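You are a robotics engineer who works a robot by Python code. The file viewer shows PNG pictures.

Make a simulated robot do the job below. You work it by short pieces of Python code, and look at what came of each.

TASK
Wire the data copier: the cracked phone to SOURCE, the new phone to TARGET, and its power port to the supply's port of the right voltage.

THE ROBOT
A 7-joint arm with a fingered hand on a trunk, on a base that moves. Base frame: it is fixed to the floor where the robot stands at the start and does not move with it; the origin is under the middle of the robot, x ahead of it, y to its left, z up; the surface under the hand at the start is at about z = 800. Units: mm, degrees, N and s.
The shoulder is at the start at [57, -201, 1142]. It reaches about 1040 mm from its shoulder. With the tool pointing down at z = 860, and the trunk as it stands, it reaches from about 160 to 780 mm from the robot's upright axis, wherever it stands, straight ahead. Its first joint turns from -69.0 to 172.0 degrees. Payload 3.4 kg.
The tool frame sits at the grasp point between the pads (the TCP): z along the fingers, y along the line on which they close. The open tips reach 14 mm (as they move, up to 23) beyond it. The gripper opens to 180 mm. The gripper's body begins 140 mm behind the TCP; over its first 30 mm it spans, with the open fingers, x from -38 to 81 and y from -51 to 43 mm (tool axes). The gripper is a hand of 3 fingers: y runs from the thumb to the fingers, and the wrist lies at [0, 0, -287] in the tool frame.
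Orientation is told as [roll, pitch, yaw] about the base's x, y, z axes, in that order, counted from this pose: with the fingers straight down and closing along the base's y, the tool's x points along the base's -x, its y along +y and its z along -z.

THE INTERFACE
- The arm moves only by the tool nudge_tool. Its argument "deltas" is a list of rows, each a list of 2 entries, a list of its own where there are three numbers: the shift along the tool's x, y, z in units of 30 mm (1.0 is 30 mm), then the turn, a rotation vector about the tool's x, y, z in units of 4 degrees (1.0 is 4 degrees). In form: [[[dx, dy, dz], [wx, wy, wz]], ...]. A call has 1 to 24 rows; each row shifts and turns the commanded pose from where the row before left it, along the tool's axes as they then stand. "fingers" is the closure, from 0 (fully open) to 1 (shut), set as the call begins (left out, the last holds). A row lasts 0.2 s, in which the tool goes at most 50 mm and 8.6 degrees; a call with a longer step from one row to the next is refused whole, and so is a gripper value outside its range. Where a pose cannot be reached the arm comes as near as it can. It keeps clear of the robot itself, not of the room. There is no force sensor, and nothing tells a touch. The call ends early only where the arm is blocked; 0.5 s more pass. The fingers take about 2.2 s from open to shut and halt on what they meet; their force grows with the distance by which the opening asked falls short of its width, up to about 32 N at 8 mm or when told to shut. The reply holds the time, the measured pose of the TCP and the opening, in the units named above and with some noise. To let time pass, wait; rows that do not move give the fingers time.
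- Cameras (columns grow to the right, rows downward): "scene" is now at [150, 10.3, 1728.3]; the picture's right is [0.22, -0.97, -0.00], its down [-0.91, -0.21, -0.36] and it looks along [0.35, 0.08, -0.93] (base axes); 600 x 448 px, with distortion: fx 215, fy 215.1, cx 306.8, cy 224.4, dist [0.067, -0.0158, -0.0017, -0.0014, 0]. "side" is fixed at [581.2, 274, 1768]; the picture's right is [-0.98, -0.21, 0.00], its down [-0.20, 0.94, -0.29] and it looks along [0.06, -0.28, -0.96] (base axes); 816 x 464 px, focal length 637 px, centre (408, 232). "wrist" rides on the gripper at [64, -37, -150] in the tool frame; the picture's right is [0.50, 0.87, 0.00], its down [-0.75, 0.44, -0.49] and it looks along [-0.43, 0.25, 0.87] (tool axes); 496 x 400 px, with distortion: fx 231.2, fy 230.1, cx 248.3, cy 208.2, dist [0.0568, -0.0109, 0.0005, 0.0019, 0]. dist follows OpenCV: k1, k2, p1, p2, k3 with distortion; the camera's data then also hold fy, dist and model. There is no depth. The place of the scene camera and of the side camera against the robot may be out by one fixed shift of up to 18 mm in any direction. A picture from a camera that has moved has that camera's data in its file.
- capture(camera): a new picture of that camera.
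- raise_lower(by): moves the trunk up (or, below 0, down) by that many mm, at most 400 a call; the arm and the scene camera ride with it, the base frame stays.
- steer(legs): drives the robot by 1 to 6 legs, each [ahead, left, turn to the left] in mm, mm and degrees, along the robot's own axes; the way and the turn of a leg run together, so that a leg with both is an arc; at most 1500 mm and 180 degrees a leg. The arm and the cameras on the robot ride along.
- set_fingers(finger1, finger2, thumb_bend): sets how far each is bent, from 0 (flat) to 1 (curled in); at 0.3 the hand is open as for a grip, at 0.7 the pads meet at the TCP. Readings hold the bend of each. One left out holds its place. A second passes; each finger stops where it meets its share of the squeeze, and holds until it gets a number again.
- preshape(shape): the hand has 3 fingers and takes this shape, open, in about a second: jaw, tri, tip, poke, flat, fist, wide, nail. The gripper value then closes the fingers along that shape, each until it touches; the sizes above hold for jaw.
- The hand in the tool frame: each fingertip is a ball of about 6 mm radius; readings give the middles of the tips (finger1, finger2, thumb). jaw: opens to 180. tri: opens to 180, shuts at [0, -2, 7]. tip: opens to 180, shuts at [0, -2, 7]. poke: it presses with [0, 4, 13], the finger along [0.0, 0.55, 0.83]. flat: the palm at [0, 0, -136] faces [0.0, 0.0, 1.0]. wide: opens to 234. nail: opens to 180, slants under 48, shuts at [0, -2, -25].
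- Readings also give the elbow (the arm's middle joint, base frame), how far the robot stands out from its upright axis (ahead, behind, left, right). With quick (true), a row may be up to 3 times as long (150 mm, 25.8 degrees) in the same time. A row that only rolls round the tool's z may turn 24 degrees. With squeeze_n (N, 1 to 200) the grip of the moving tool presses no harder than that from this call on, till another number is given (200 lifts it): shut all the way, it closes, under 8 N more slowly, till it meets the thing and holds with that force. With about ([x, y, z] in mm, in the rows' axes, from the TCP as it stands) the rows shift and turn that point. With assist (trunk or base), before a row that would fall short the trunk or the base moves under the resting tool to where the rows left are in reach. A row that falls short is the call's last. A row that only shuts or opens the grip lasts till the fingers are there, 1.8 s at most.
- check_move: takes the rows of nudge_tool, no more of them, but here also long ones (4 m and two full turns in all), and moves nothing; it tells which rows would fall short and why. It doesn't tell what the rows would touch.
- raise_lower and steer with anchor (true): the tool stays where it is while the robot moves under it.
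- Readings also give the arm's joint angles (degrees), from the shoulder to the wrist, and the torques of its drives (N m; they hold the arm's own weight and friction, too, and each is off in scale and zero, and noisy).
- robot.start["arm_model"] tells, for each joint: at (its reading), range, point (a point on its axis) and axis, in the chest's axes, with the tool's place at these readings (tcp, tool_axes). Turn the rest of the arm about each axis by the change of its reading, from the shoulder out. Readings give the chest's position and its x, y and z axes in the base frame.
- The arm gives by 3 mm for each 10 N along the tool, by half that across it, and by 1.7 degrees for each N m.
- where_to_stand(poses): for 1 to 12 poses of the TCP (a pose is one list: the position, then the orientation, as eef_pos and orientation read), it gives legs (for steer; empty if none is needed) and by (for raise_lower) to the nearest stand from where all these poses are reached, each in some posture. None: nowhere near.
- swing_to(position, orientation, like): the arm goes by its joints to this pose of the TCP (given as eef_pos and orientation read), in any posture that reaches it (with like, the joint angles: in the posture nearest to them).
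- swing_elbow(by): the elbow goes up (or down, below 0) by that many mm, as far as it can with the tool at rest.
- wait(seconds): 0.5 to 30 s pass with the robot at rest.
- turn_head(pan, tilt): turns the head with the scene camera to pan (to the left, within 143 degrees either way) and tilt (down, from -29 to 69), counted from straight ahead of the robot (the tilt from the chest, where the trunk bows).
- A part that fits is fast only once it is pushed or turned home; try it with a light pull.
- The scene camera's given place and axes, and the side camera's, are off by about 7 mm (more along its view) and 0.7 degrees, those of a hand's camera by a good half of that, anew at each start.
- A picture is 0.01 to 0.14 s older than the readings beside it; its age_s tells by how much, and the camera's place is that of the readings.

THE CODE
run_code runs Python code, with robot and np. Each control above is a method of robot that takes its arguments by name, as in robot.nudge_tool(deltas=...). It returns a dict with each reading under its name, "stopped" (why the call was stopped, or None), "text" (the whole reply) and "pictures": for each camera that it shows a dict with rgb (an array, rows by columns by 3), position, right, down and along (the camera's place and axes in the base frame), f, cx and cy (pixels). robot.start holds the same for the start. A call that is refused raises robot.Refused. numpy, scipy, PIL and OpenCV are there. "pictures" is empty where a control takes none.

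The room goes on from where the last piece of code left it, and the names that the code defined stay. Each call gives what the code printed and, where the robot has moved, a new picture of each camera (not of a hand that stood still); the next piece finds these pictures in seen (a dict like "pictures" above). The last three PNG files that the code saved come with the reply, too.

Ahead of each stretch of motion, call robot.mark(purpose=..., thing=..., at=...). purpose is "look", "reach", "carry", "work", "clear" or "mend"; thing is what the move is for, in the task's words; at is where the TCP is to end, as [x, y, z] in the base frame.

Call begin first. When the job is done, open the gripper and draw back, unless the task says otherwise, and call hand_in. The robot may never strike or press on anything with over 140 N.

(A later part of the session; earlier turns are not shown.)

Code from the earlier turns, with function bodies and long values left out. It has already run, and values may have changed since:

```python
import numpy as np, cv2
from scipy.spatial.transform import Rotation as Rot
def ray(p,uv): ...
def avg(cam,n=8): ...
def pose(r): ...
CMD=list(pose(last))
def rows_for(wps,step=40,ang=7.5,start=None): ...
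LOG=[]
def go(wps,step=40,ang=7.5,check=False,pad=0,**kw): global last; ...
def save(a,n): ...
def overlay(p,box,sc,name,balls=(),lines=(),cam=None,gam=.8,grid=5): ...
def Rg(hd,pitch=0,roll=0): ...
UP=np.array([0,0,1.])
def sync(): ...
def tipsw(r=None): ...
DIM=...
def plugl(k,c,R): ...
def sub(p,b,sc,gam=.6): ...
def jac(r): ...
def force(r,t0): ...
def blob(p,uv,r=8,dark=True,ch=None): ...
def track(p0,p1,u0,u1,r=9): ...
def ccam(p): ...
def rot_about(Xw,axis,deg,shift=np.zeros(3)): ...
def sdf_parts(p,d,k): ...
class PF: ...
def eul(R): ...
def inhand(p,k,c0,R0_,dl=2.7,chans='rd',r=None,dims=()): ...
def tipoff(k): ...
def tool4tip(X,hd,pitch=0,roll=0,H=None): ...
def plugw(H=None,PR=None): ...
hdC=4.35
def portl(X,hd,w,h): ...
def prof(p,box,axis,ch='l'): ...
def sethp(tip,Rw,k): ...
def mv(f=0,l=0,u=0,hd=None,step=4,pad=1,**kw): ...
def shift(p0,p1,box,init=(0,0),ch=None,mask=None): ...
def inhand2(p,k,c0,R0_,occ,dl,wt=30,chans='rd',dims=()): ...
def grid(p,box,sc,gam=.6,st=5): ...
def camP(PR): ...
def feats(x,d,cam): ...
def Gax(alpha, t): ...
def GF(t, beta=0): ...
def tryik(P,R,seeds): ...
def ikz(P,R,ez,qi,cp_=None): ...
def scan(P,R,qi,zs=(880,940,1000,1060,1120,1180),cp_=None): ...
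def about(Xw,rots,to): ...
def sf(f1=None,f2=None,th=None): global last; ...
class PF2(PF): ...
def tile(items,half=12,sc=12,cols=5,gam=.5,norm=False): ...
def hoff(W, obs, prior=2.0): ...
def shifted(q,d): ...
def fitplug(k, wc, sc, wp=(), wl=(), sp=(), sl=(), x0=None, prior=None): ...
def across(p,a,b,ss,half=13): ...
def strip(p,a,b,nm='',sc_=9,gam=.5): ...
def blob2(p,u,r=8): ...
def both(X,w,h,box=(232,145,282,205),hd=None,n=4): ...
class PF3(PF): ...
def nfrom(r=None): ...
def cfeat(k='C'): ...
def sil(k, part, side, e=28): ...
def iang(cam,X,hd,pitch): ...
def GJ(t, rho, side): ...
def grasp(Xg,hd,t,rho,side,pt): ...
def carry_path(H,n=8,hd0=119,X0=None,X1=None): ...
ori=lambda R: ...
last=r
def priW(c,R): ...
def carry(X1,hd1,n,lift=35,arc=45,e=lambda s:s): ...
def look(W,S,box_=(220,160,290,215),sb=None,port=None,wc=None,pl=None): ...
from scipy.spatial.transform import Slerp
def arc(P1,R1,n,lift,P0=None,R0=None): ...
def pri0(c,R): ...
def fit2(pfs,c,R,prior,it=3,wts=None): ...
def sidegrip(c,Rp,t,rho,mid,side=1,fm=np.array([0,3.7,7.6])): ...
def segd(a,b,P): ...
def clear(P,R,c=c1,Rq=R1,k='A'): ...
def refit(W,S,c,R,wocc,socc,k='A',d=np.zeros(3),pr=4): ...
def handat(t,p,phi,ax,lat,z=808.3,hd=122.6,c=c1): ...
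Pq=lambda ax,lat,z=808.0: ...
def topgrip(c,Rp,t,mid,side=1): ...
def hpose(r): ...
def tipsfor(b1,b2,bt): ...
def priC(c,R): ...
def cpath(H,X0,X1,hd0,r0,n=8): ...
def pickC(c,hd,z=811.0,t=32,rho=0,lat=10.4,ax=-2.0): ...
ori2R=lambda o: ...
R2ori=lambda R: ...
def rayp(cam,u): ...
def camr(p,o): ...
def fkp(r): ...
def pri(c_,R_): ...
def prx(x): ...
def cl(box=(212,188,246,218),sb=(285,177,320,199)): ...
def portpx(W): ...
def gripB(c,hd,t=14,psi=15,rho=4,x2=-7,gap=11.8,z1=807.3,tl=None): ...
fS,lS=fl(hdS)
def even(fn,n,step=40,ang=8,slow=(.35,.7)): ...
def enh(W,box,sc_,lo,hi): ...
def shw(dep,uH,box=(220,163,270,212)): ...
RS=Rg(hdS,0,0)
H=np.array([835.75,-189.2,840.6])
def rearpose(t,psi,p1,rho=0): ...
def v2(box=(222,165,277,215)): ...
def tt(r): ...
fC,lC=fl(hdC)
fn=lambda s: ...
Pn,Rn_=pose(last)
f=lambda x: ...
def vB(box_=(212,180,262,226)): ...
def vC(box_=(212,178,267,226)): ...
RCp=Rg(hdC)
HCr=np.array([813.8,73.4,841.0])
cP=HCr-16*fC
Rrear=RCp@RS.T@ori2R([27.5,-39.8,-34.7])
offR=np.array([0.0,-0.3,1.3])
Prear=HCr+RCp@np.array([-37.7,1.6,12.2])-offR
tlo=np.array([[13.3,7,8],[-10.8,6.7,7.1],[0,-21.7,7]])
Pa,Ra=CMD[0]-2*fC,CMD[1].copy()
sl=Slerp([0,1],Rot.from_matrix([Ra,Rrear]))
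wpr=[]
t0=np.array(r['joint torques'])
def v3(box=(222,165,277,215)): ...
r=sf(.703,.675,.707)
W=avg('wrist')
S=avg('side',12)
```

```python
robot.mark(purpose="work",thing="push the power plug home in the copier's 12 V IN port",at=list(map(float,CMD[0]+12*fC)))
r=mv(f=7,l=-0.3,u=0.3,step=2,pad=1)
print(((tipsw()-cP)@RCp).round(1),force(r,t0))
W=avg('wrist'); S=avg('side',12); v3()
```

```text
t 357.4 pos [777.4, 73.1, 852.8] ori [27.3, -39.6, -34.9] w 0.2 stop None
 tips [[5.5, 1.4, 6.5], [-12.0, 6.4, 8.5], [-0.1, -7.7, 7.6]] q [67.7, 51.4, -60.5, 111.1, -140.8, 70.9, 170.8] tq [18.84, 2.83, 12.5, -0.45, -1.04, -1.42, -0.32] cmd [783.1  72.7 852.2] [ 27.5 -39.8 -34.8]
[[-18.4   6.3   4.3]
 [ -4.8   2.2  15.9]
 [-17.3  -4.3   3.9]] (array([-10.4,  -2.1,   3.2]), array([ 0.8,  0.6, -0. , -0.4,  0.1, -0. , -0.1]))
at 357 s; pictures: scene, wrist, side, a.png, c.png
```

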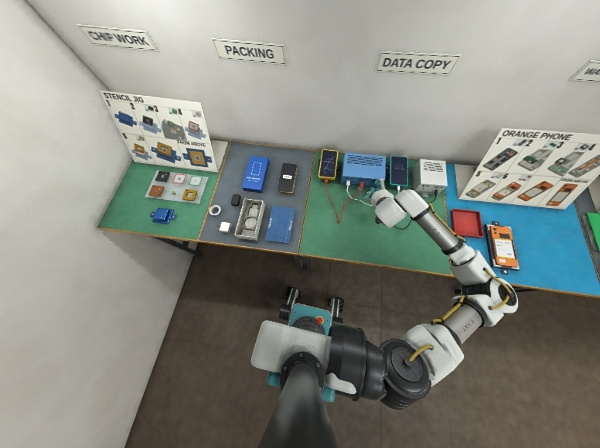

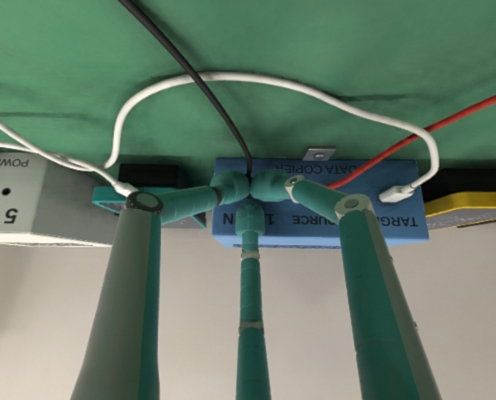

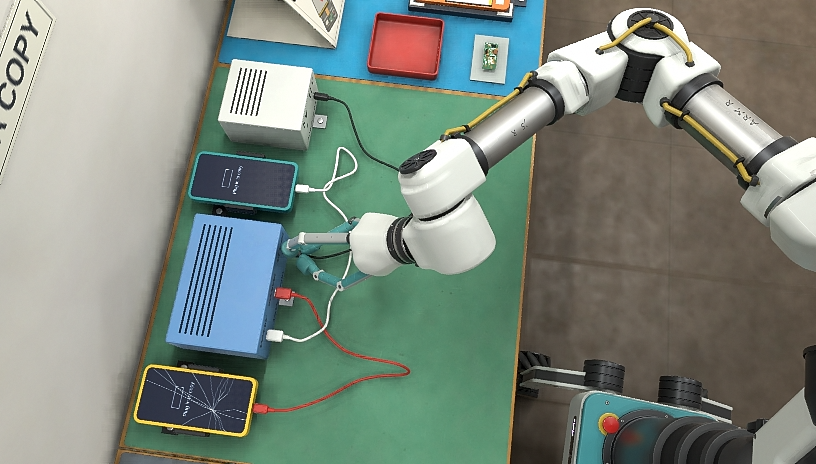

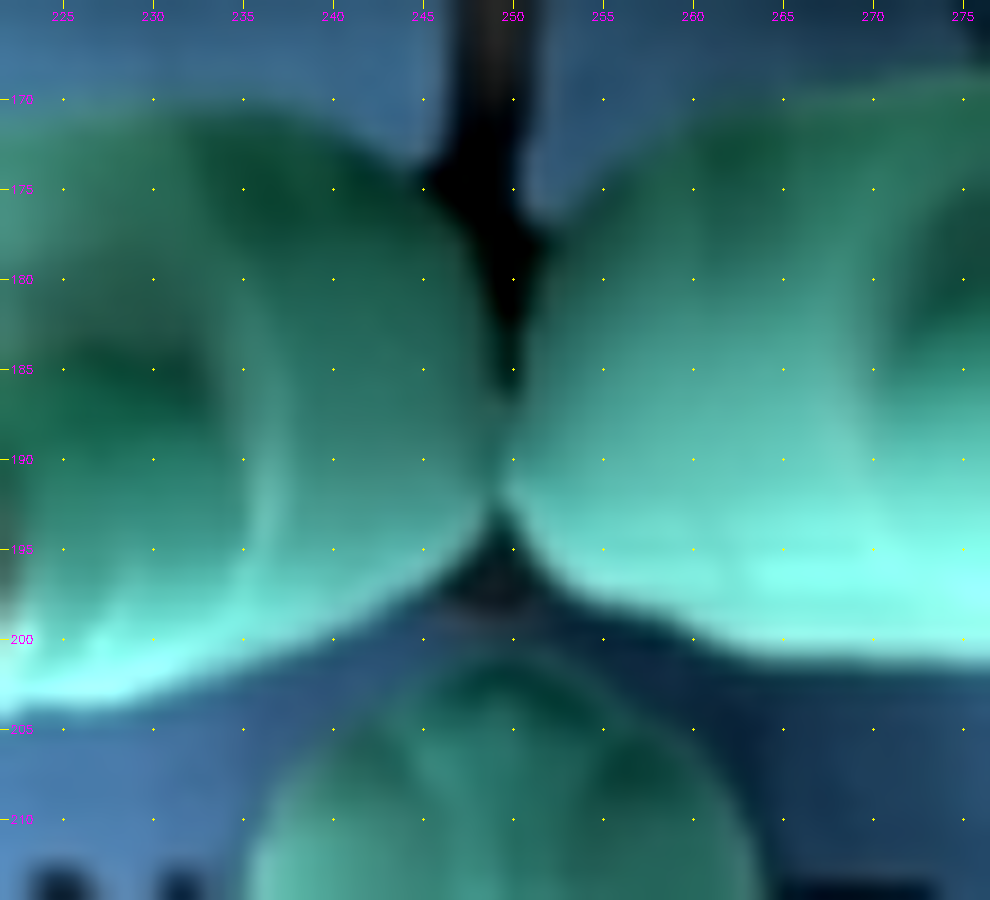

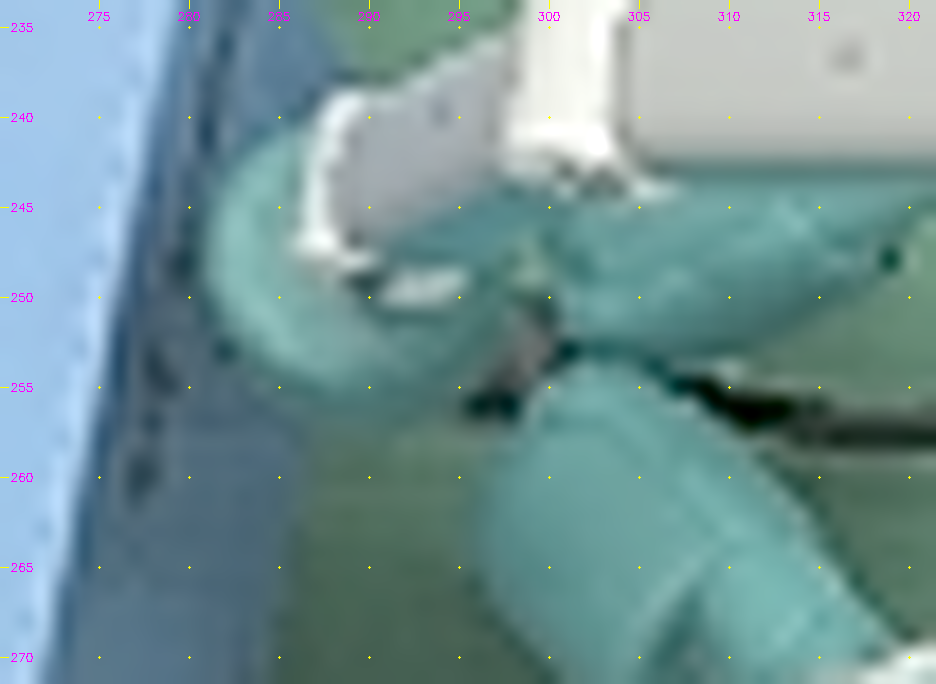

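```python
Sprev=S
r=go([(CMD[0]+2*fC+0.3*lC+1.2*UP,CMD[1]),(CMD[0]+5.5*fC+0.9*lC+1.6*UP,CMD[1])],step=2,pad=1)
print(((tipsw()-cP)@RCp).round(1),force(r,t0))
W=avg('wrist'); S=avg('side',12); v3()
```

```text
t 358.9 pos [786.8, 74.0, 853.7] ori [27.6, -39.8, -34.9] w 0.2 stop None
 tips [[0.8, 7.1, 7.8], [-12.0, 6.4, 8.5], [0.3, -4.6, 3.2]] q [68.1, 50.8, -60.4, 109.9, -140.8, 70.4, 170.1] tq [17.7, 4.61, 11.75, 2.51, 0.19, -0.31, -0.21] cmd [788.5  74.  853.8] [ 27.5 -39.8 -34.8]
[[ -3.3   9.2   9.4]
 [  4.6   2.4  16.9]
 [-10.2  -1.2   8.7]] (array([ 0.7,  0.2, -1.1]), array([ 0.1,  1.2, -0.5,  0.1,  0. , -0.1, -0. ]))
at 359 s; pictures: scene, wrist, side, a.png, c.png
```

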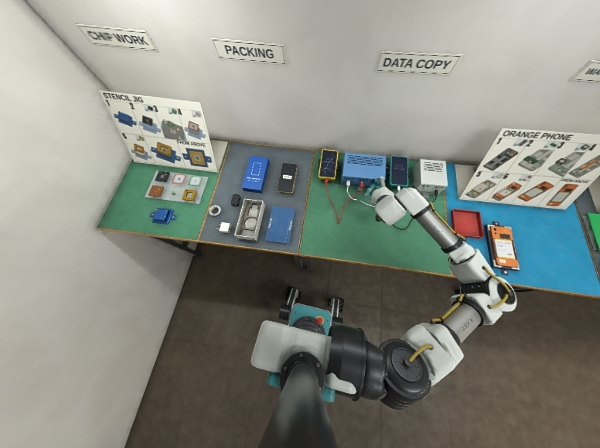

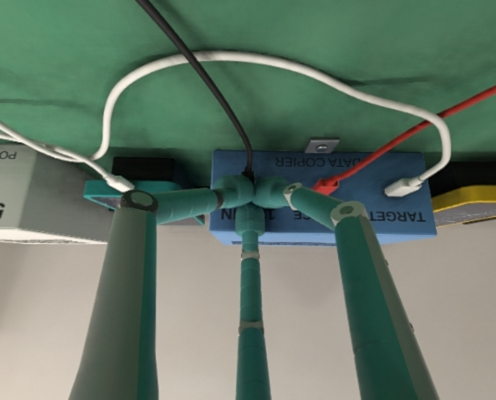

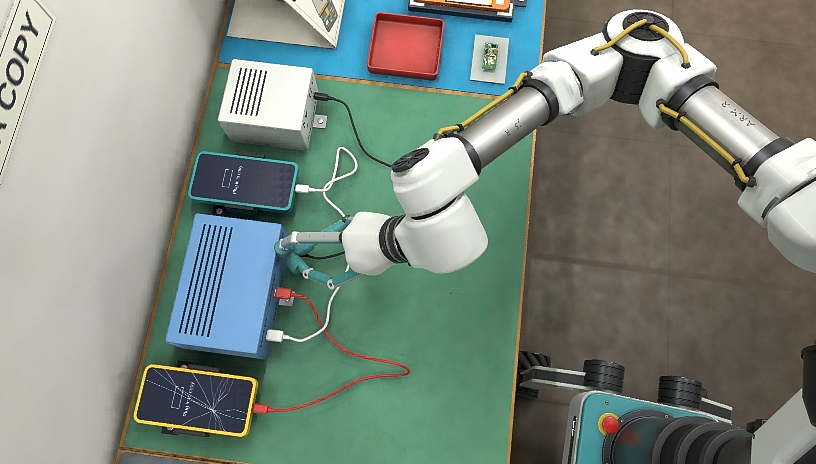

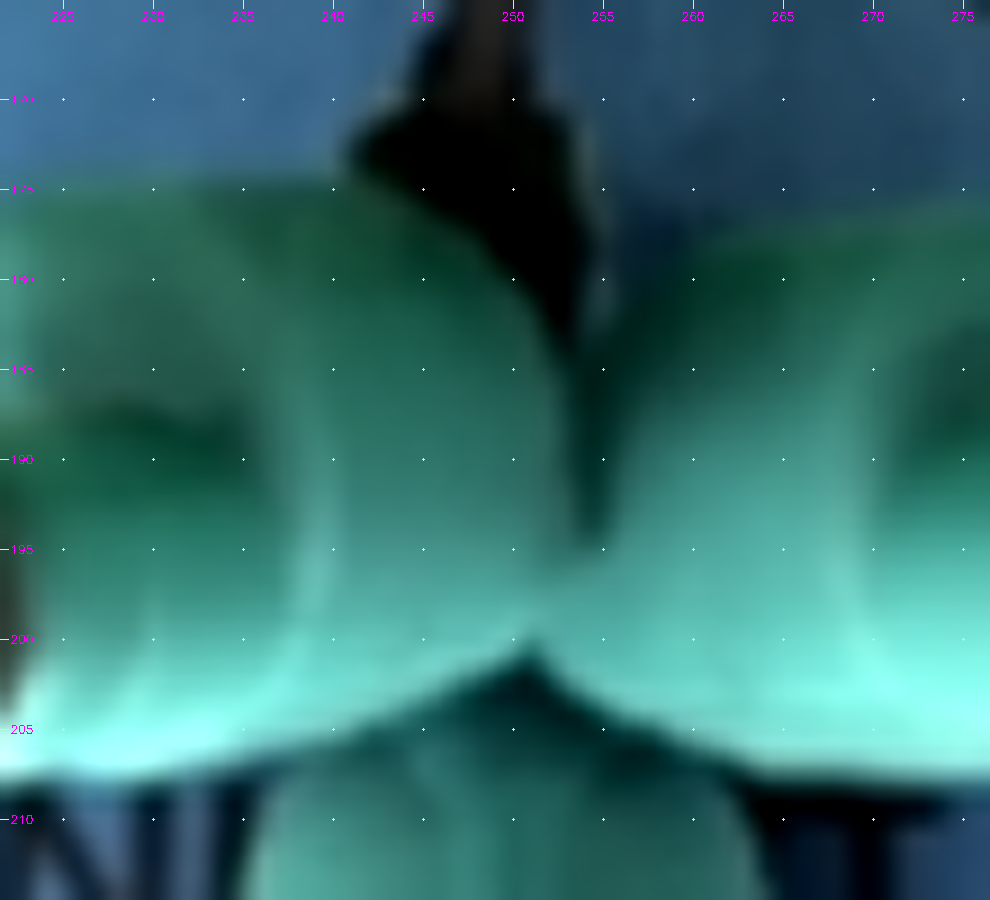

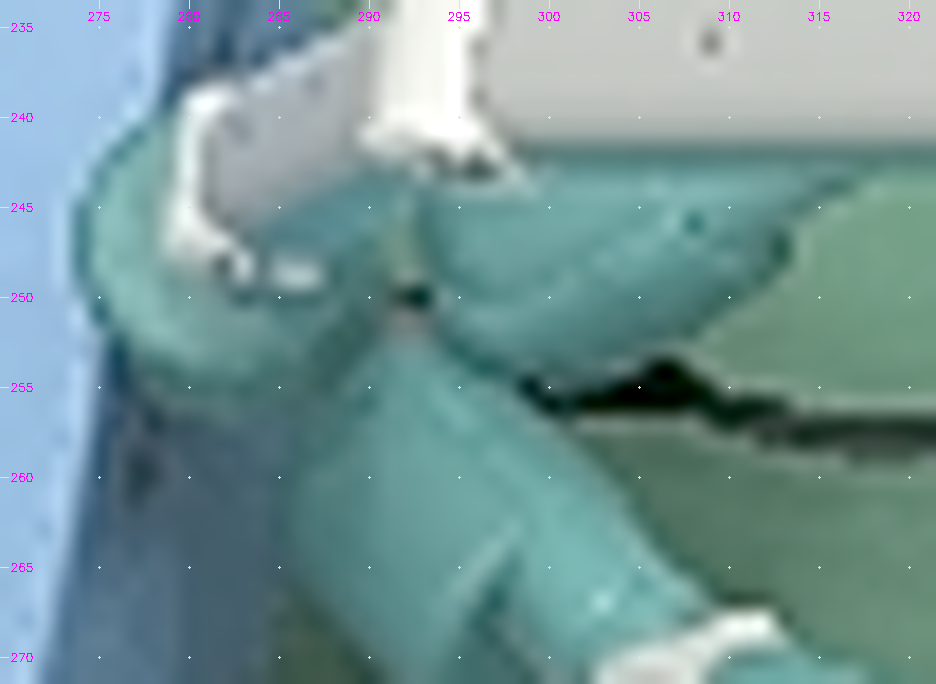

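```python
robot.mark(purpose="mend",thing="power plug at the copier's 12 V IN port",at=list(map(float,Prear)))
R_=CMD[1]; P0=CMD[0].copy()
r=go([(P0-2*fC+4*UP,R_),(Prear+4*UP-0.8*lC,R_)],step=6)
r=sf(.675,.678,.655)
print(((tipsw()-cP)@RCp).round(1),force(r,t0))
W=avg('wrist'); S=avg('side',12); v3()
```

```text
t 359.9 pos [775.3, 72.0, 857.0] ori [27.6, -39.7, -35.1] w 0.2 stop None
 tips [[0.8, 7.1, 7.8], [-12.0, 6.4, 8.5], [0.3, -4.6, 3.2]] q [67.6, 52.0, -60.0, 112.2, -140.8, 71.2, 171.0] tq [16.9, 4.67, 11.58, 2.37, 0.21, -0.35, -0.22] cmd [776.1  71.6 855.9] [ 27.5 -39.8 -34.8]
bend [0.67, 0.67, 0.65] tips [[11.3, 7.5, 7.4], [-12.0, 6.4, 8.5], [0.1, -17.6, 7.1]] pos [775.1, 72.0, 856.8] [27.6, -39.7, -34.9] None
[[-21.5  13.6   6.2]
 [ -7.2   1.3  20. ]
 [-23.4 -13.8   4.6]] (array([-0.3, -0.3,  0.4]), array([ 0.6,  0.5, -0.4, -0. ,  0. , -0. , -0.1]))
at 361 s; pictures: scene, wrist, side, a.png, c.png
```

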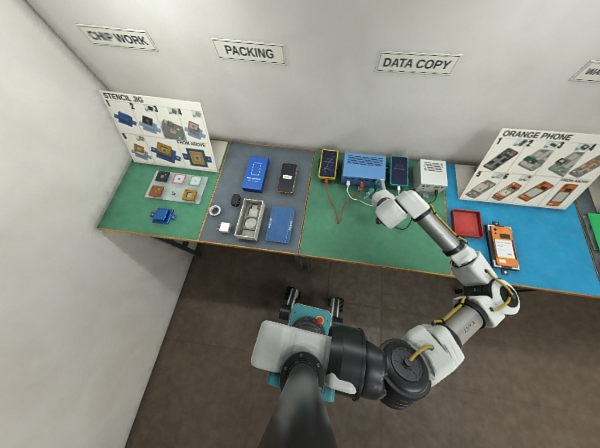

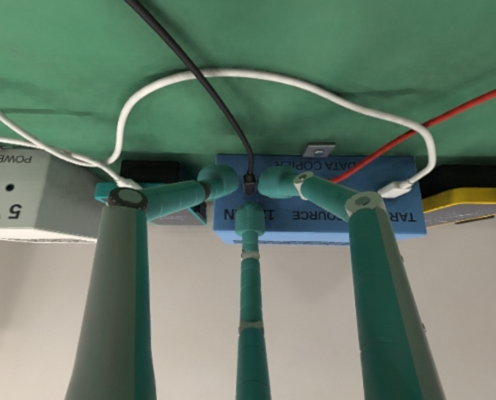

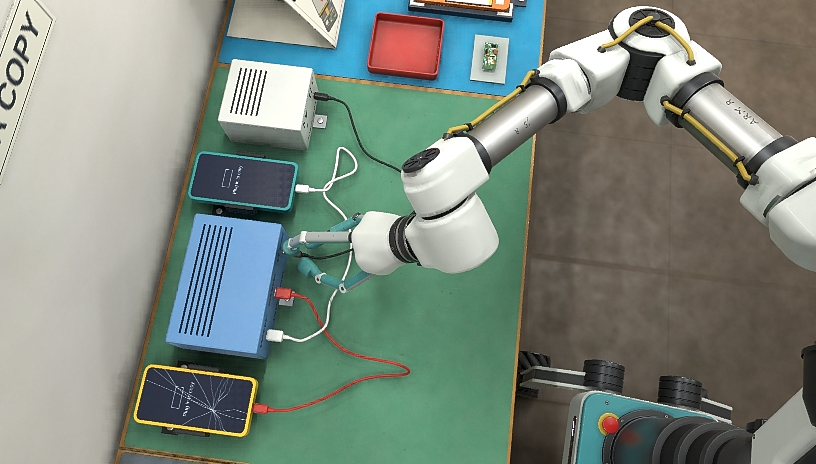

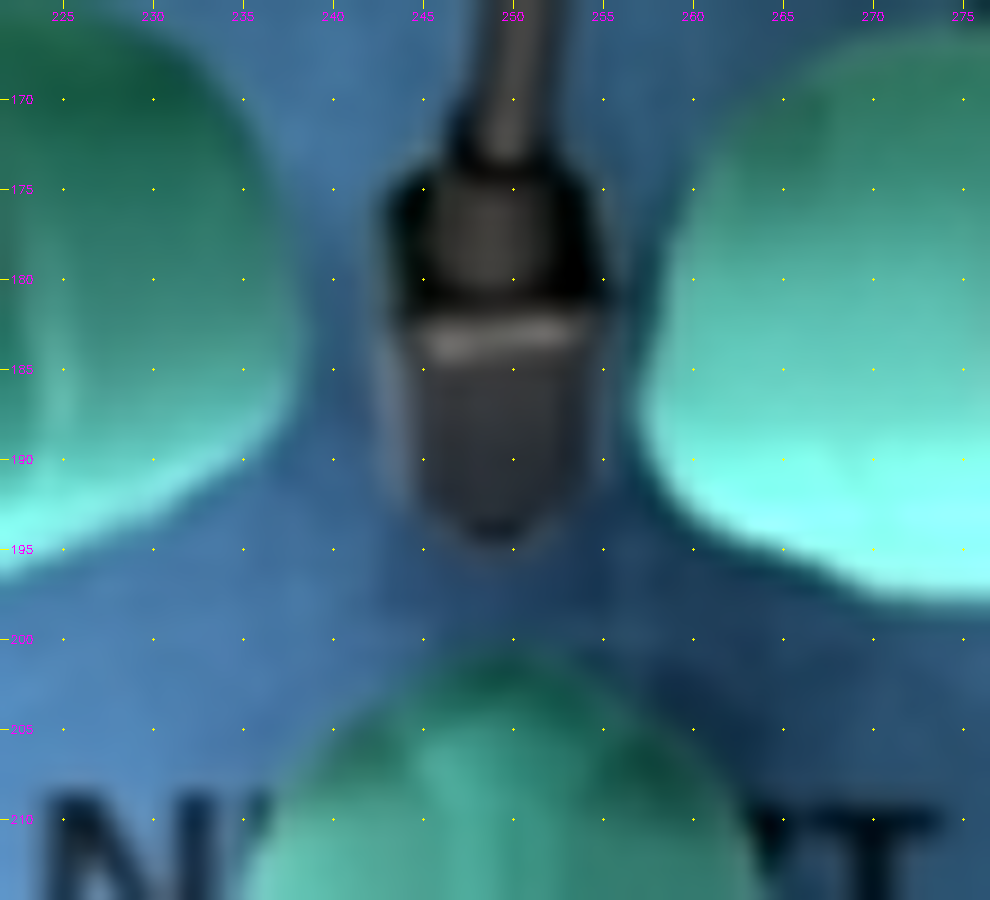

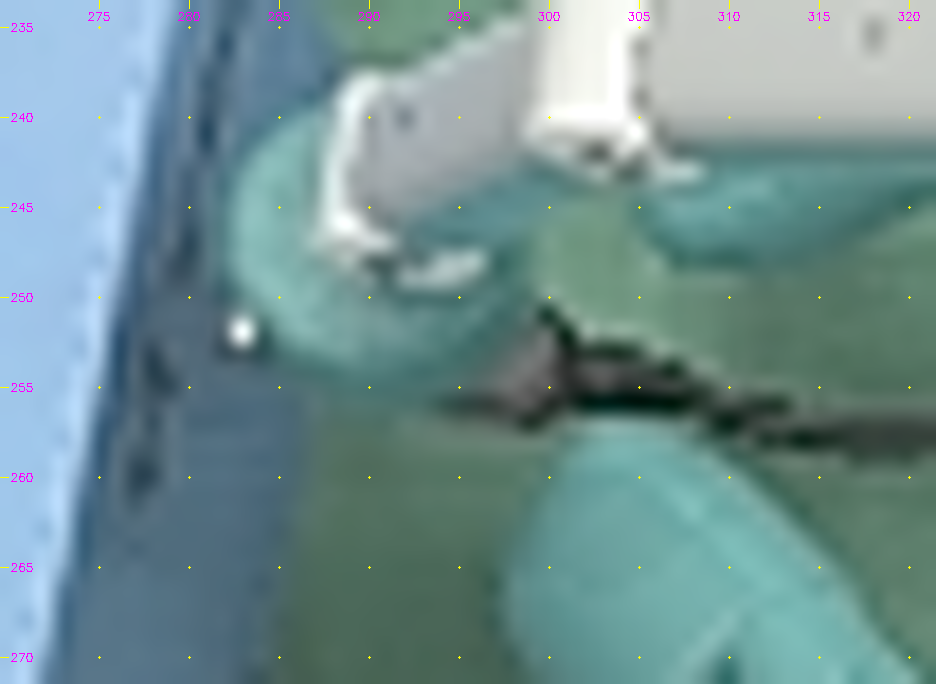

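```python
wr=camr(last['eef_pos'],last['orientation'])
occ=[[(215,160),(237,165),(240,185),(238,195),(215,200)],[(262,165),(257.5,178),(256,188),(259,196),(280,200),(280,165)],[(244,160),(256,160),(255,170),(246,170)],[(236,205),(249,199.5),(262,205),(262,220),(236,220)]]
c0=cP-0.7*fC
for ch in ('rb','l'):
    pw=PF3(W,wr,'B',c0,Rg(hdC),occ=occ,chans=ch)
    cq,Rq=fit2([pw],c0,Rg(hdC),lambda c,R:np.array([(c-c0)@fC/.2,eul(R)[2]/20,eul(R)[1]/10]))
    print(((tipsw()-cq)@Rg(hdC)).round(1).tolist(),'tail',((cq-11*Rq[:,0]-cP)@RCp).round(1),'mouth',((cq+16.7*Rq[:,0]-cP)@RCp).round(1))
L=plugl('B',cq,Rq); p=dict(W); p['f32']=np.clip((W['f32']-10)/(130-10),0,1)*255; p['rgb']=p['f32'].astype(np.uint8)
overlay(p,(230,162,270,205),20,'a.png',[],L,cam=wr,gam=.8)
```

```text
[797.17  71.23 840.42] [  2.66  -6.25 -11.67]
[[-20.8, 14.5, 6.8], [-6.5, 2.2, 20.5], [-22.7, -12.9, 5.2]] tail [-11.7  -0.6   0.6] mouth [15.8 -1.4 -2.4]
[797.3   71.   839.48] [  1.73  -8.86 -13.67]
[[-20.9, 14.7, 7.7], [-6.6, 2.4, 21.5], [-22.8, -12.6, 6.1]] tail [-11.5  -0.6   0.2] mouth [15.9 -1.9 -4.1]
at 361 s; pictures: a.png
```

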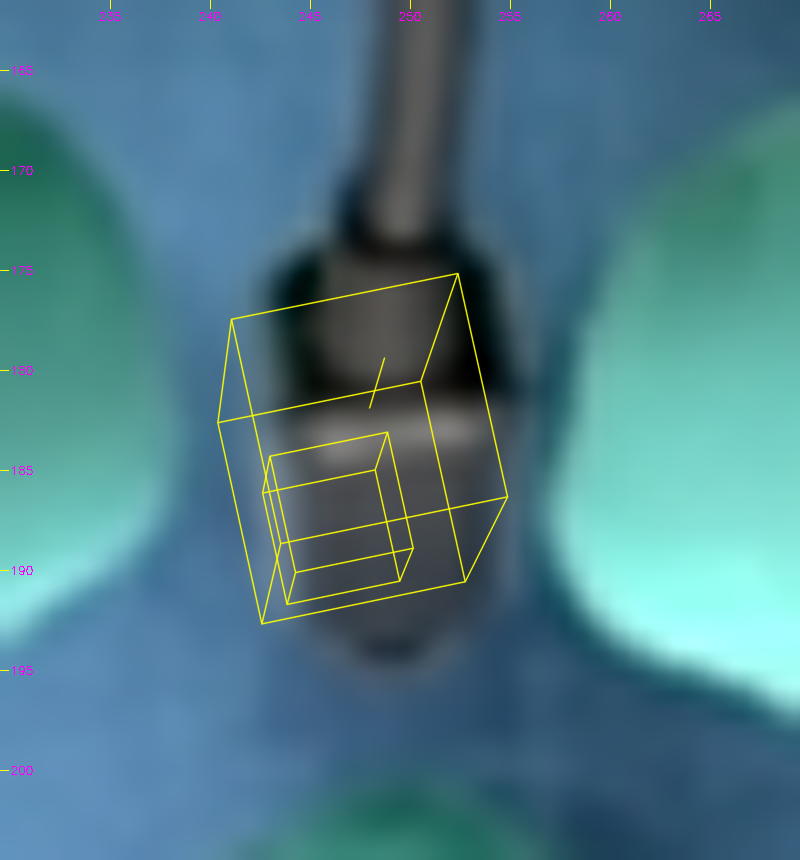

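```python
def atx(cam,u,x):
    o,d=ray(cam,u); X=o+d*((HCr+x*fC-o)@fC)/(d@fC); return ((X-HCr)@RCp).round(1)
print('hole top',atx(wr,(248.9,194.7),0),'rear centre',atx(wr,(249.1,178.2),-27.7),'rear top',atx(wr,(249.3,183),-27.3),'relief bottom',atx(wr,(249.3,170.3),-37.5),'cord exit',atx(wr,(249.6,173.5),-37.7))
print('tips',((tipsw()-HCr)@RCp).round(1))
for b in ((.703,.707),(.70,.70)):
    T=tipsfor(b[0],.675,b[1]); print(((Pn*0+np.array(last['eef_pos'])+T@pose(last)[1].T-HCr)@RCp).round(1).tolist())
```

```text
hole top [0.  0.7 2.7] rear centre [-27.7   0.2  -3. ] rear top [-27.3   0.5   1.1] relief bottom [-37.5   0.2  -5.8] cord exit [-37.7   0.4  -3. ]
tips [[-37.5  13.6   6.2]
 [-23.2   1.3  20. ]
 [-39.4 -13.8   4.6]]
[[-35.6, 6.5, 8.2], [-24.8, 1.4, 19.7], [-34.8, -2.3, 9.2]]
[[-35.8, 7.1, 7.9], [-24.8, 1.4, 19.7], [-35.3, -3.7, 8.7]]
at 361 s; pictures: none, as the robot has not moved
```

```python
print(ray(wr,(249,188))[1]@RCp, atx(wr,(249,192.8),-5.9))
def atS(cam,u,x):
    o,d=ray(cam,u); X=o+d*((H+x*fS-o)@fS)/(d@fS); return ((X-H)@RS).round(1)
rr=[q for q in LOG if abs(q['clock']-321.4)<.06][0]; w_=camr(rr['eef_pos'],rr['orientation'])
print('home: front',atS(w_,(244,196),-1.5),'rear top',atS(w_,(244.3,186.4),-22.8),'relief bottom',atS(w_,(245,173.7),-33))
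rr=[q for q in LOG if abs(q['clock']-311.7)<.06][0]; w_=camr(rr['eef_pos'],rr['orientation'])
print('half: front',atS(w_,(248,198.3),-5.7),'rear top',atS(w_,(247.7,187.5),-27.1),'relief bottom',atS(w_,(248.5,174.5),-37.3))
rr=[q for q in LOG if abs(q['clock']-354.3)<.06][0]; w_=camr(rr['eef_pos'],rr['orientation'])
print('copier first: front',atx(w_,(247.7,198),-5.9),'rear top',atx(w_,(245.8,189),-27.3),'relief bottom',atx(w_,(245.3,177.3),-37.5))
```

```text
[ 0.95  0.01 -0.32] [-5.9  0.7  2.7]
home: front [-1.5 -2.   4.5] rear top [-22.8  -1.7   2.3] relief bottom [-33.   -1.3  -5. ]
half: front [-5.7 -0.9  5.5] rear top [-27.1  -1.5   2.8] relief bottom [-37.3  -1.1  -4.2]
copier first: front [-5.9 -1.1  4.3] rear top [-27.3  -2.9   3. ] relief bottom [-37.5  -3.4  -3.1]
at 361 s; pictures: none, as the robot has not moved
```

```python
r=mv(f=3.2,l=-0.3,u=-8.3,step=5,pad=1,squeeze_n=20); t0=np.array(r['joint torques'])
W=avg('wrist'); Wopen=W; print(((tipsw()-HCr)@RCp).round(1))
S=avg('side',8); v3()
```

```text
t 361.7 pos [778.4, 71.5, 849.7] ori [27.6, -39.7, -34.9] w 12.1 stop None
 tips [[11.3, 7.5, 7.4], [-12.0, 6.4, 8.5], [0.1, -17.6, 7.1]] q [66.9, 51.8, -60.1, 111.5, -141.5, 70.3, 170.9] tq [16.91, 4.74, 11.5, 1.85, 0.22, -0.39, -0.3] cmd [779.4  71.6 847.6] [ 27.5 -39.8 -34.8]
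[[-34.3  12.8  -0.9]
 [-20.    0.5  12.9]
 [-36.1 -14.5  -2.5]]
at 362 s; pictures: scene, wrist, side, a.png, c.png
```

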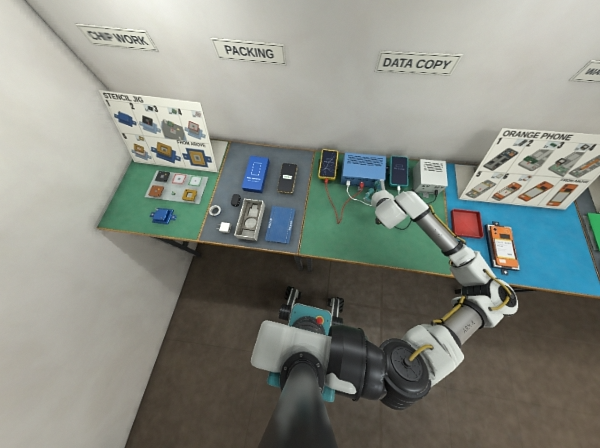

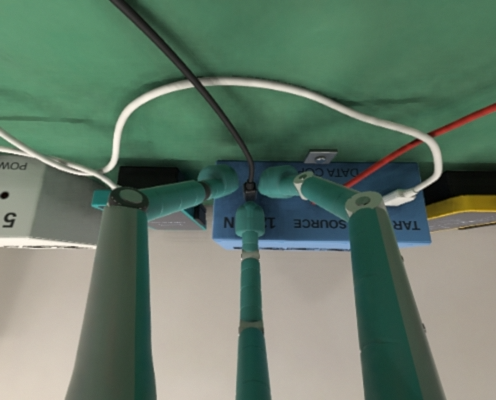

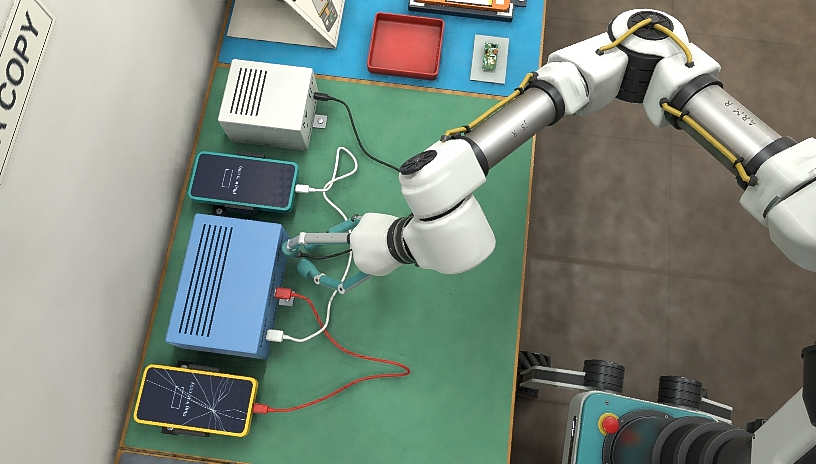

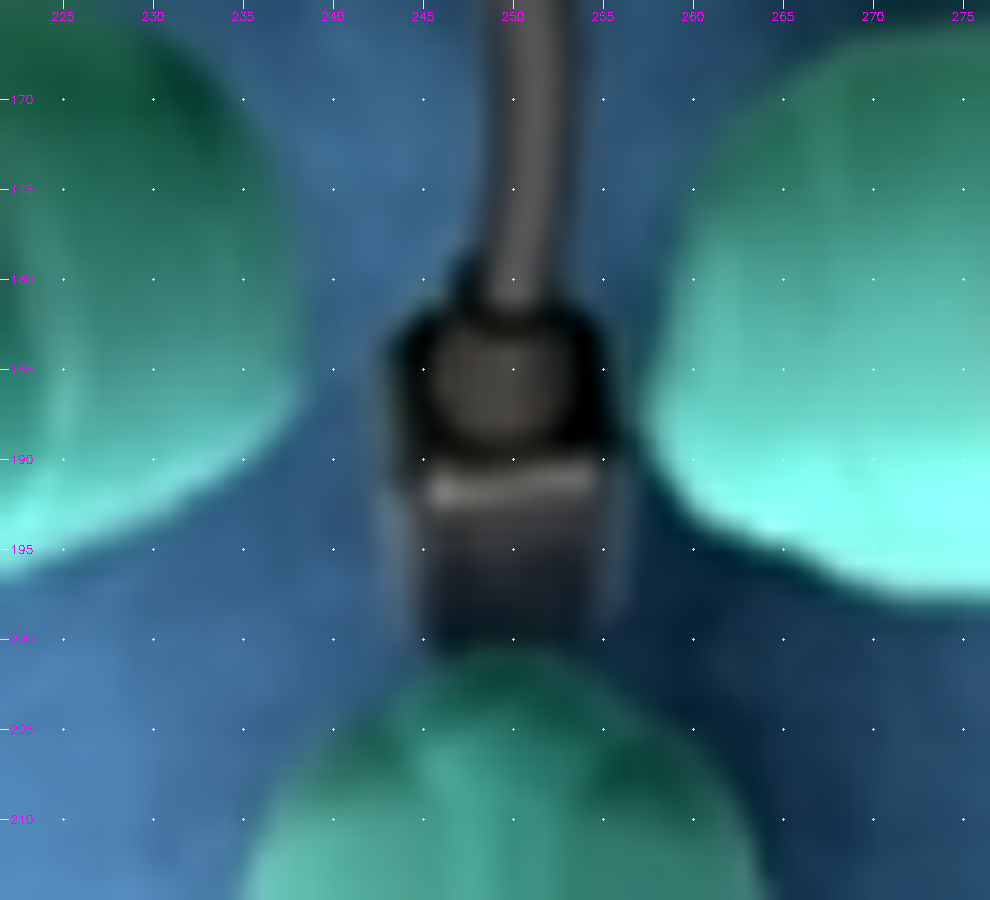

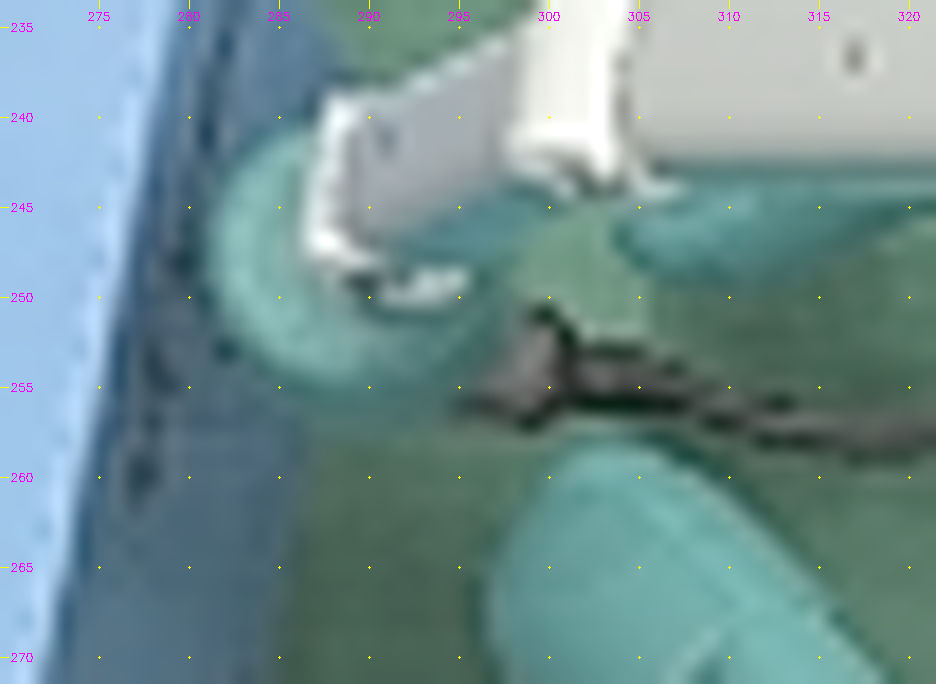

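```python
r=mv(f=-1.2,l=0,u=-1.8,step=5,pad=0); t0=np.array(r['joint torques'])
r=sf(.708,.675,.703)
print(((tipsw()-HCr)@RCp).round(1),force(r,t0))
W=avg('wrist'); S=avg('side',12); v3()
```

```text
t 362.4 pos [778.7, 70.3, 846.5] ori [27.6, -39.7, -34.9] w 12.1 stop None
 tips [[11.3, 7.5, 7.4], [-12.0, 6.4, 8.5], [0.1, -17.6, 7.1]] q [65.5, 51.5, -58.7, 111.5, -141.9, 70.6, 170.2] tq [16.82, 5.07, 11.66, 2.72, 0.19, -0.4, -0.23] cmd [778.2  71.5 845.8] [ 27.5 -39.8 -34.8]
bend [0.69, 0.67, 0.71] tips [[6.7, 6.1, 8.8], [-12.0, 6.4, 8.5], [0.0, -4.9, 5.4]] pos [777.6, 71.0, 846.7] [27.5, -39.7, -34.8] None
[[-31.8   8.9  -2.4]
 [-20.8   0.1   9.8]
 [-34.   -3.9   0.3]] (array([-3.1, -0.1,  0.2]), array([ 1. , -0.9,  0. , -0.2,  0. ,  0.1,  0. ]))
at 364 s; pictures: scene, wrist, side, a.png, c.png
```

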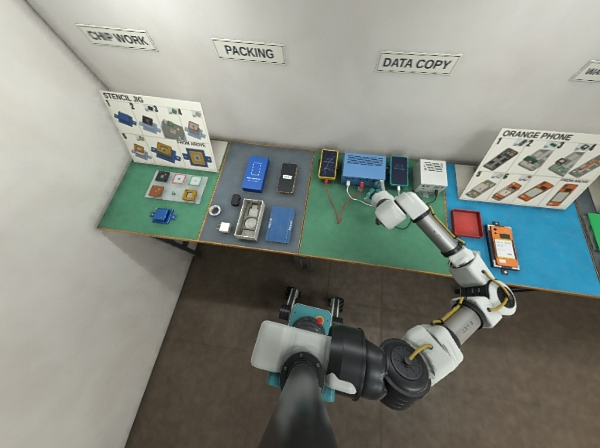

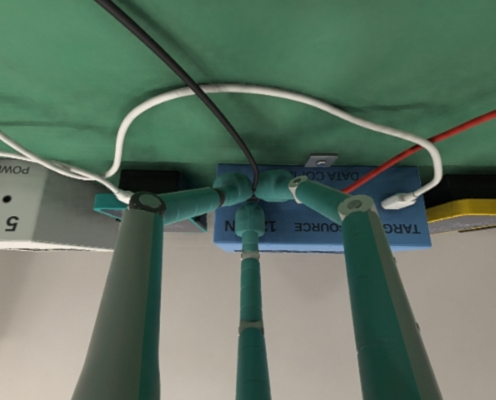

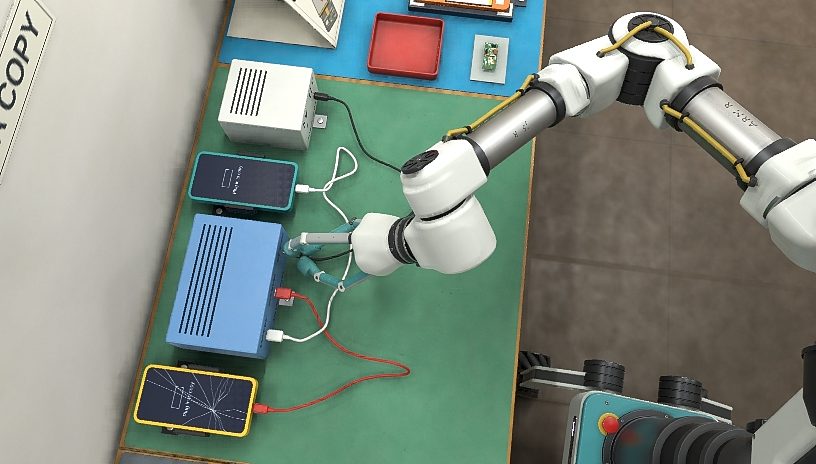

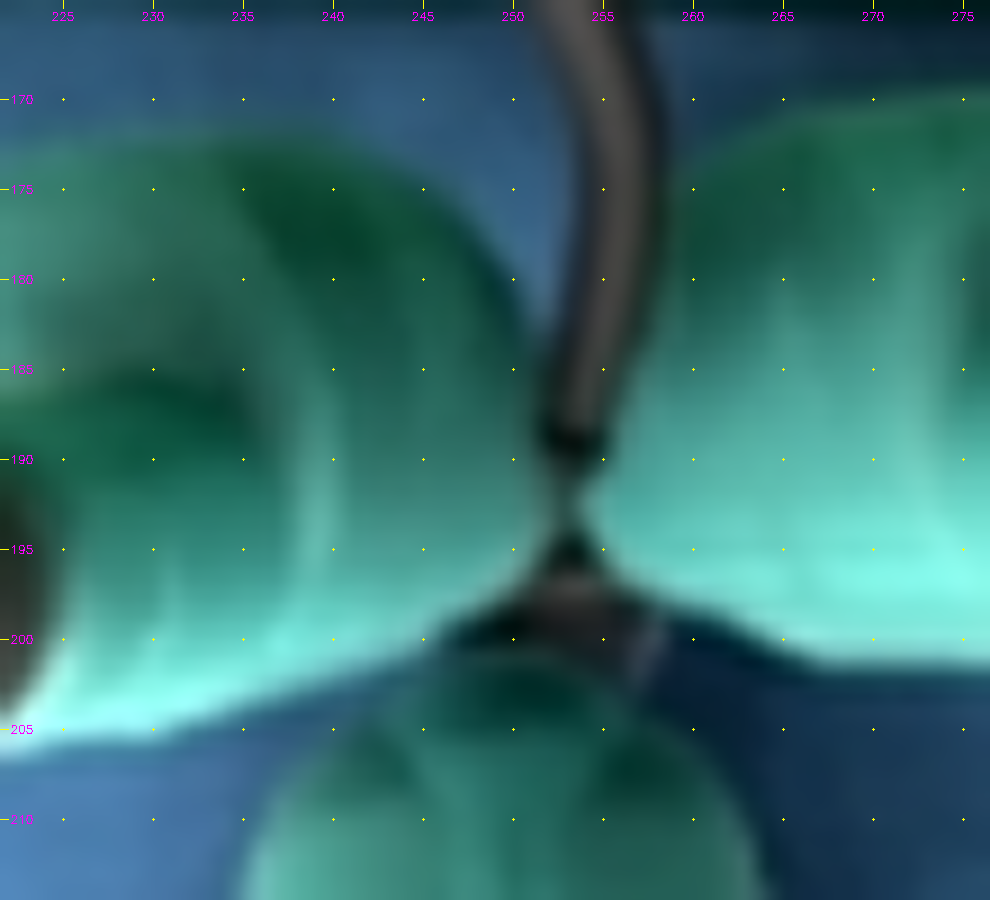

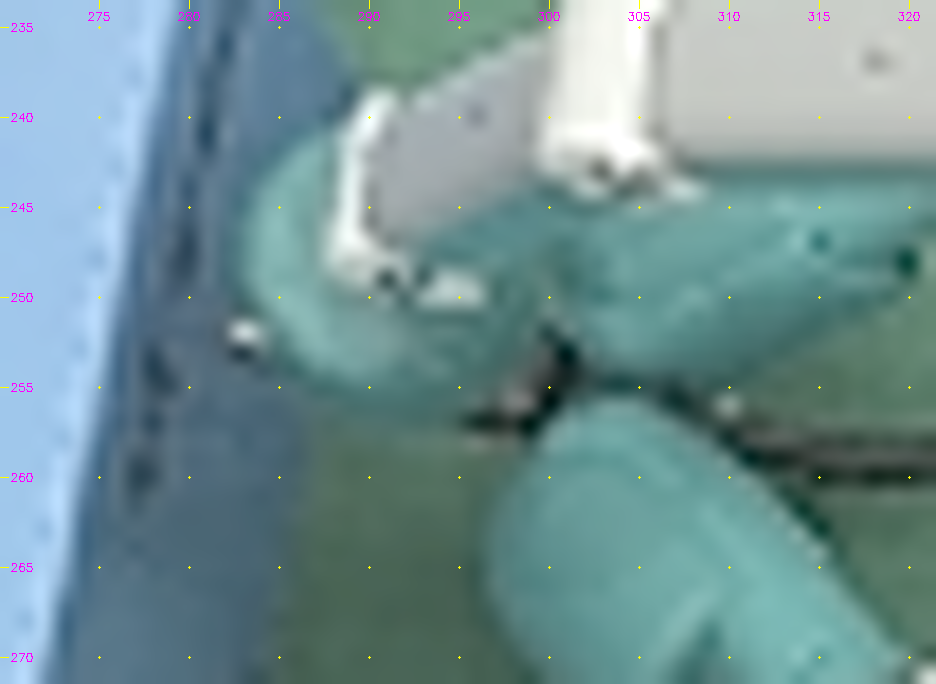

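```python
robot.mark(purpose="work",thing="push the power plug home in the copier's 12 V IN port",at=list(map(float,CMD[0]+14*fC+4*UP)))
r=go([(CMD[0]+2*fC+1.5*UP-0.3*lC,CMD[1]),(CMD[0]+7*fC+3.0*UP-0.3*lC,CMD[1])],step=2,pad=1)
print(((tipsw()-HCr)@RCp).round(1),force(r,t0))
W=avg('wrist'); S=avg('side',12); v3()
```

```text
t 365.7 pos [779.1, 71.9, 848.3] ori [27.2, -39.4, -34.7] w 0.1 stop None
 tips [[6.7, 3.3, 7.9], [-12.0, 6.4, 8.5], [-0.7, -7.6, 9.2]] q [65.8, 51.1, -58.5, 110.8, -141.2, 71.0, 169.6] tq [20.74, 3.66, 14.14, -0.11, -1.55, -1.73, -0.29] cmd [785.2  71.7 848.8] [ 27.5 -39.8 -34.8]
[[-31.9   7.3  -1.2]
 [-19.2   0.9  11.3]
 [-30.2  -5.8  -1.3]] (array([-11.1,  -1.2,   0.8]), array([ 1.3, -0.8,  0.4, -0.5,  0.1,  0. , -0.1]))
at 366 s; pictures: scene, wrist, side, a.png, c.png
```

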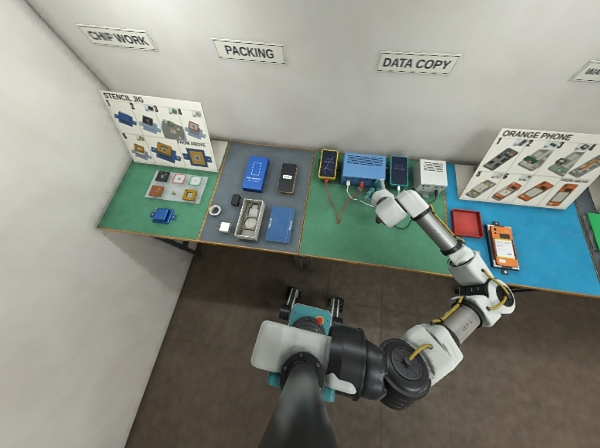

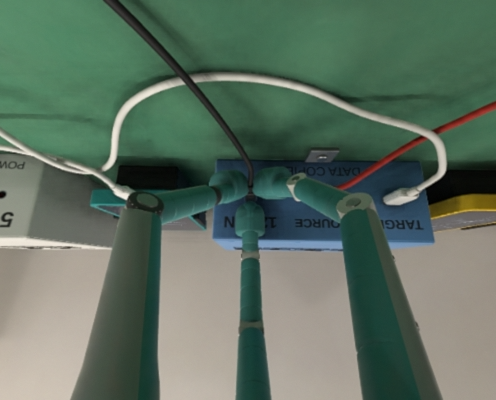

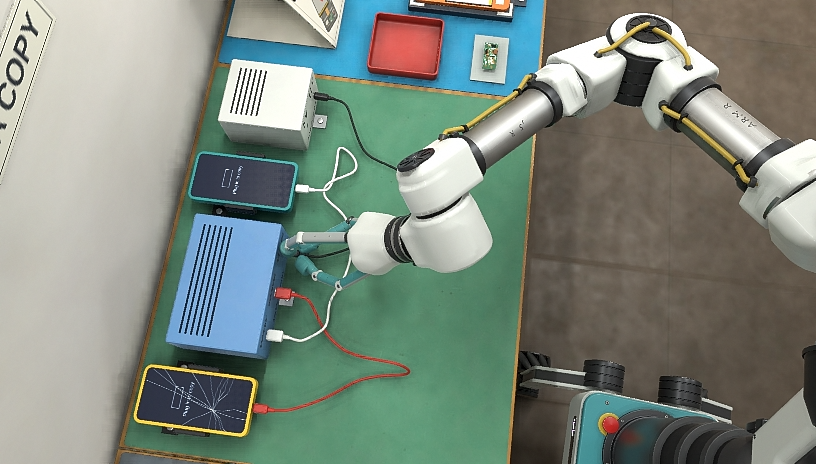

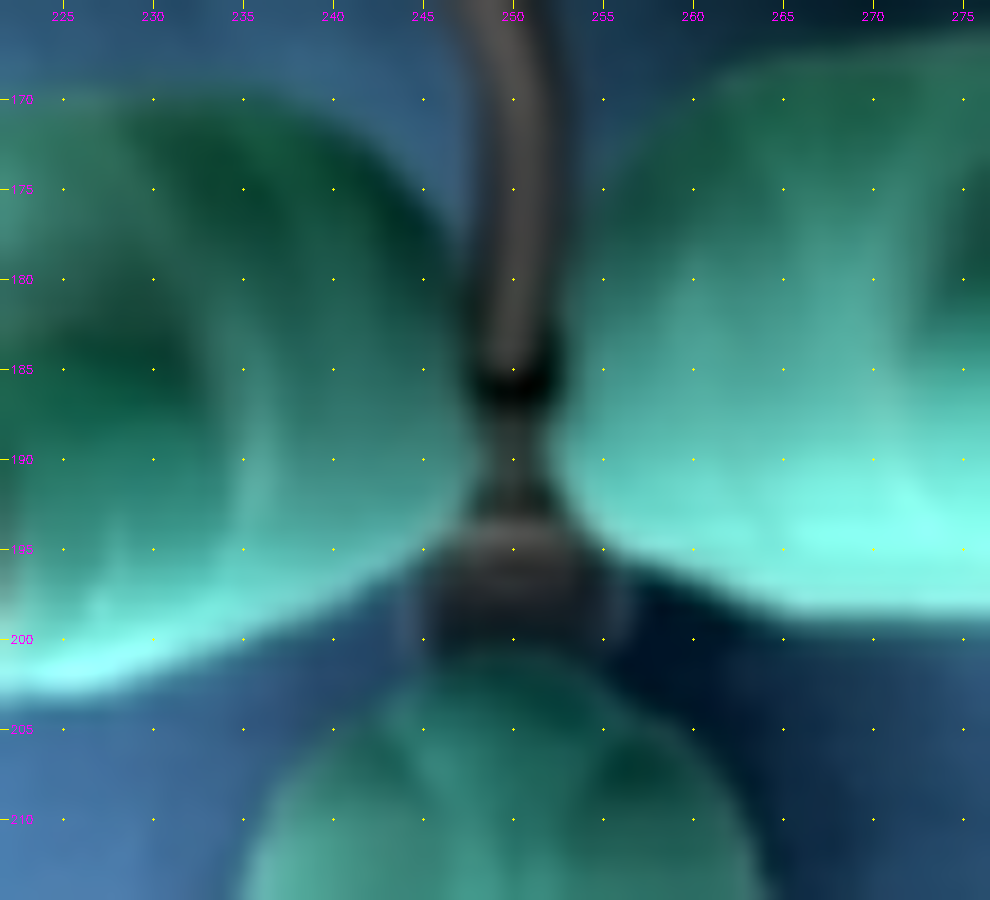

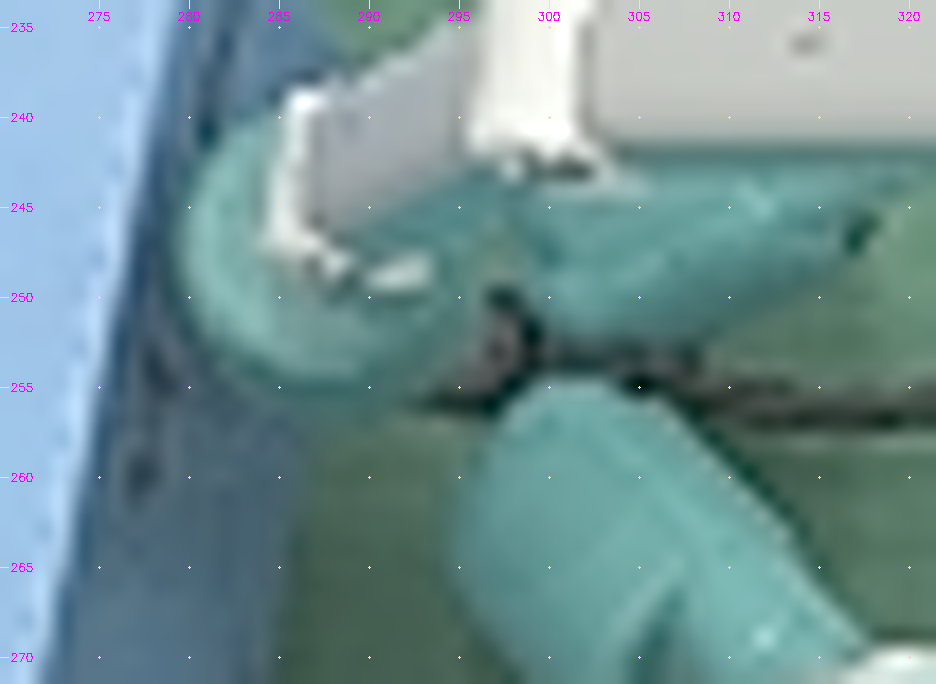

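```python
r=mv(f=6,l=0.5,u=1.1,step=2,pad=1)
print(((tipsw()-HCr)@RCp).round(1),force(r,t0))
W=avg('wrist'); S=avg('side',12); v3(); Sa=S
```

```text
t 367.6 pos [783.4, 69.4, 849.3] ori [27.1, -39.2, -34.7] w 0.1 stop None
 tips [[8.2, 6.0, 7.5], [-12.0, 6.4, 8.5], [-0.4, -5.7, 8.2]] q [66.1, 50.6, -58.4, 109.8, -141.0, 71.0, 169.0] tq [22.3, 1.85, 15.67, 0.06, -2.28, -2.93, -0.28] cmd [791.1  72.7 849.9] [ 27.5 -39.8 -34.8]
[[-28.1   7.6   0.1]
 [-15.1  -2.   12.3]
 [-26.4  -6.9   0.9]] (array([-16.1,  -3.5,  -0.2]), array([ 0.7, -1.2,  0.4, -0.3,  0. ,  0.1, -0.1]))
at 368 s; pictures: scene, wrist, side, a.png, c.png
```

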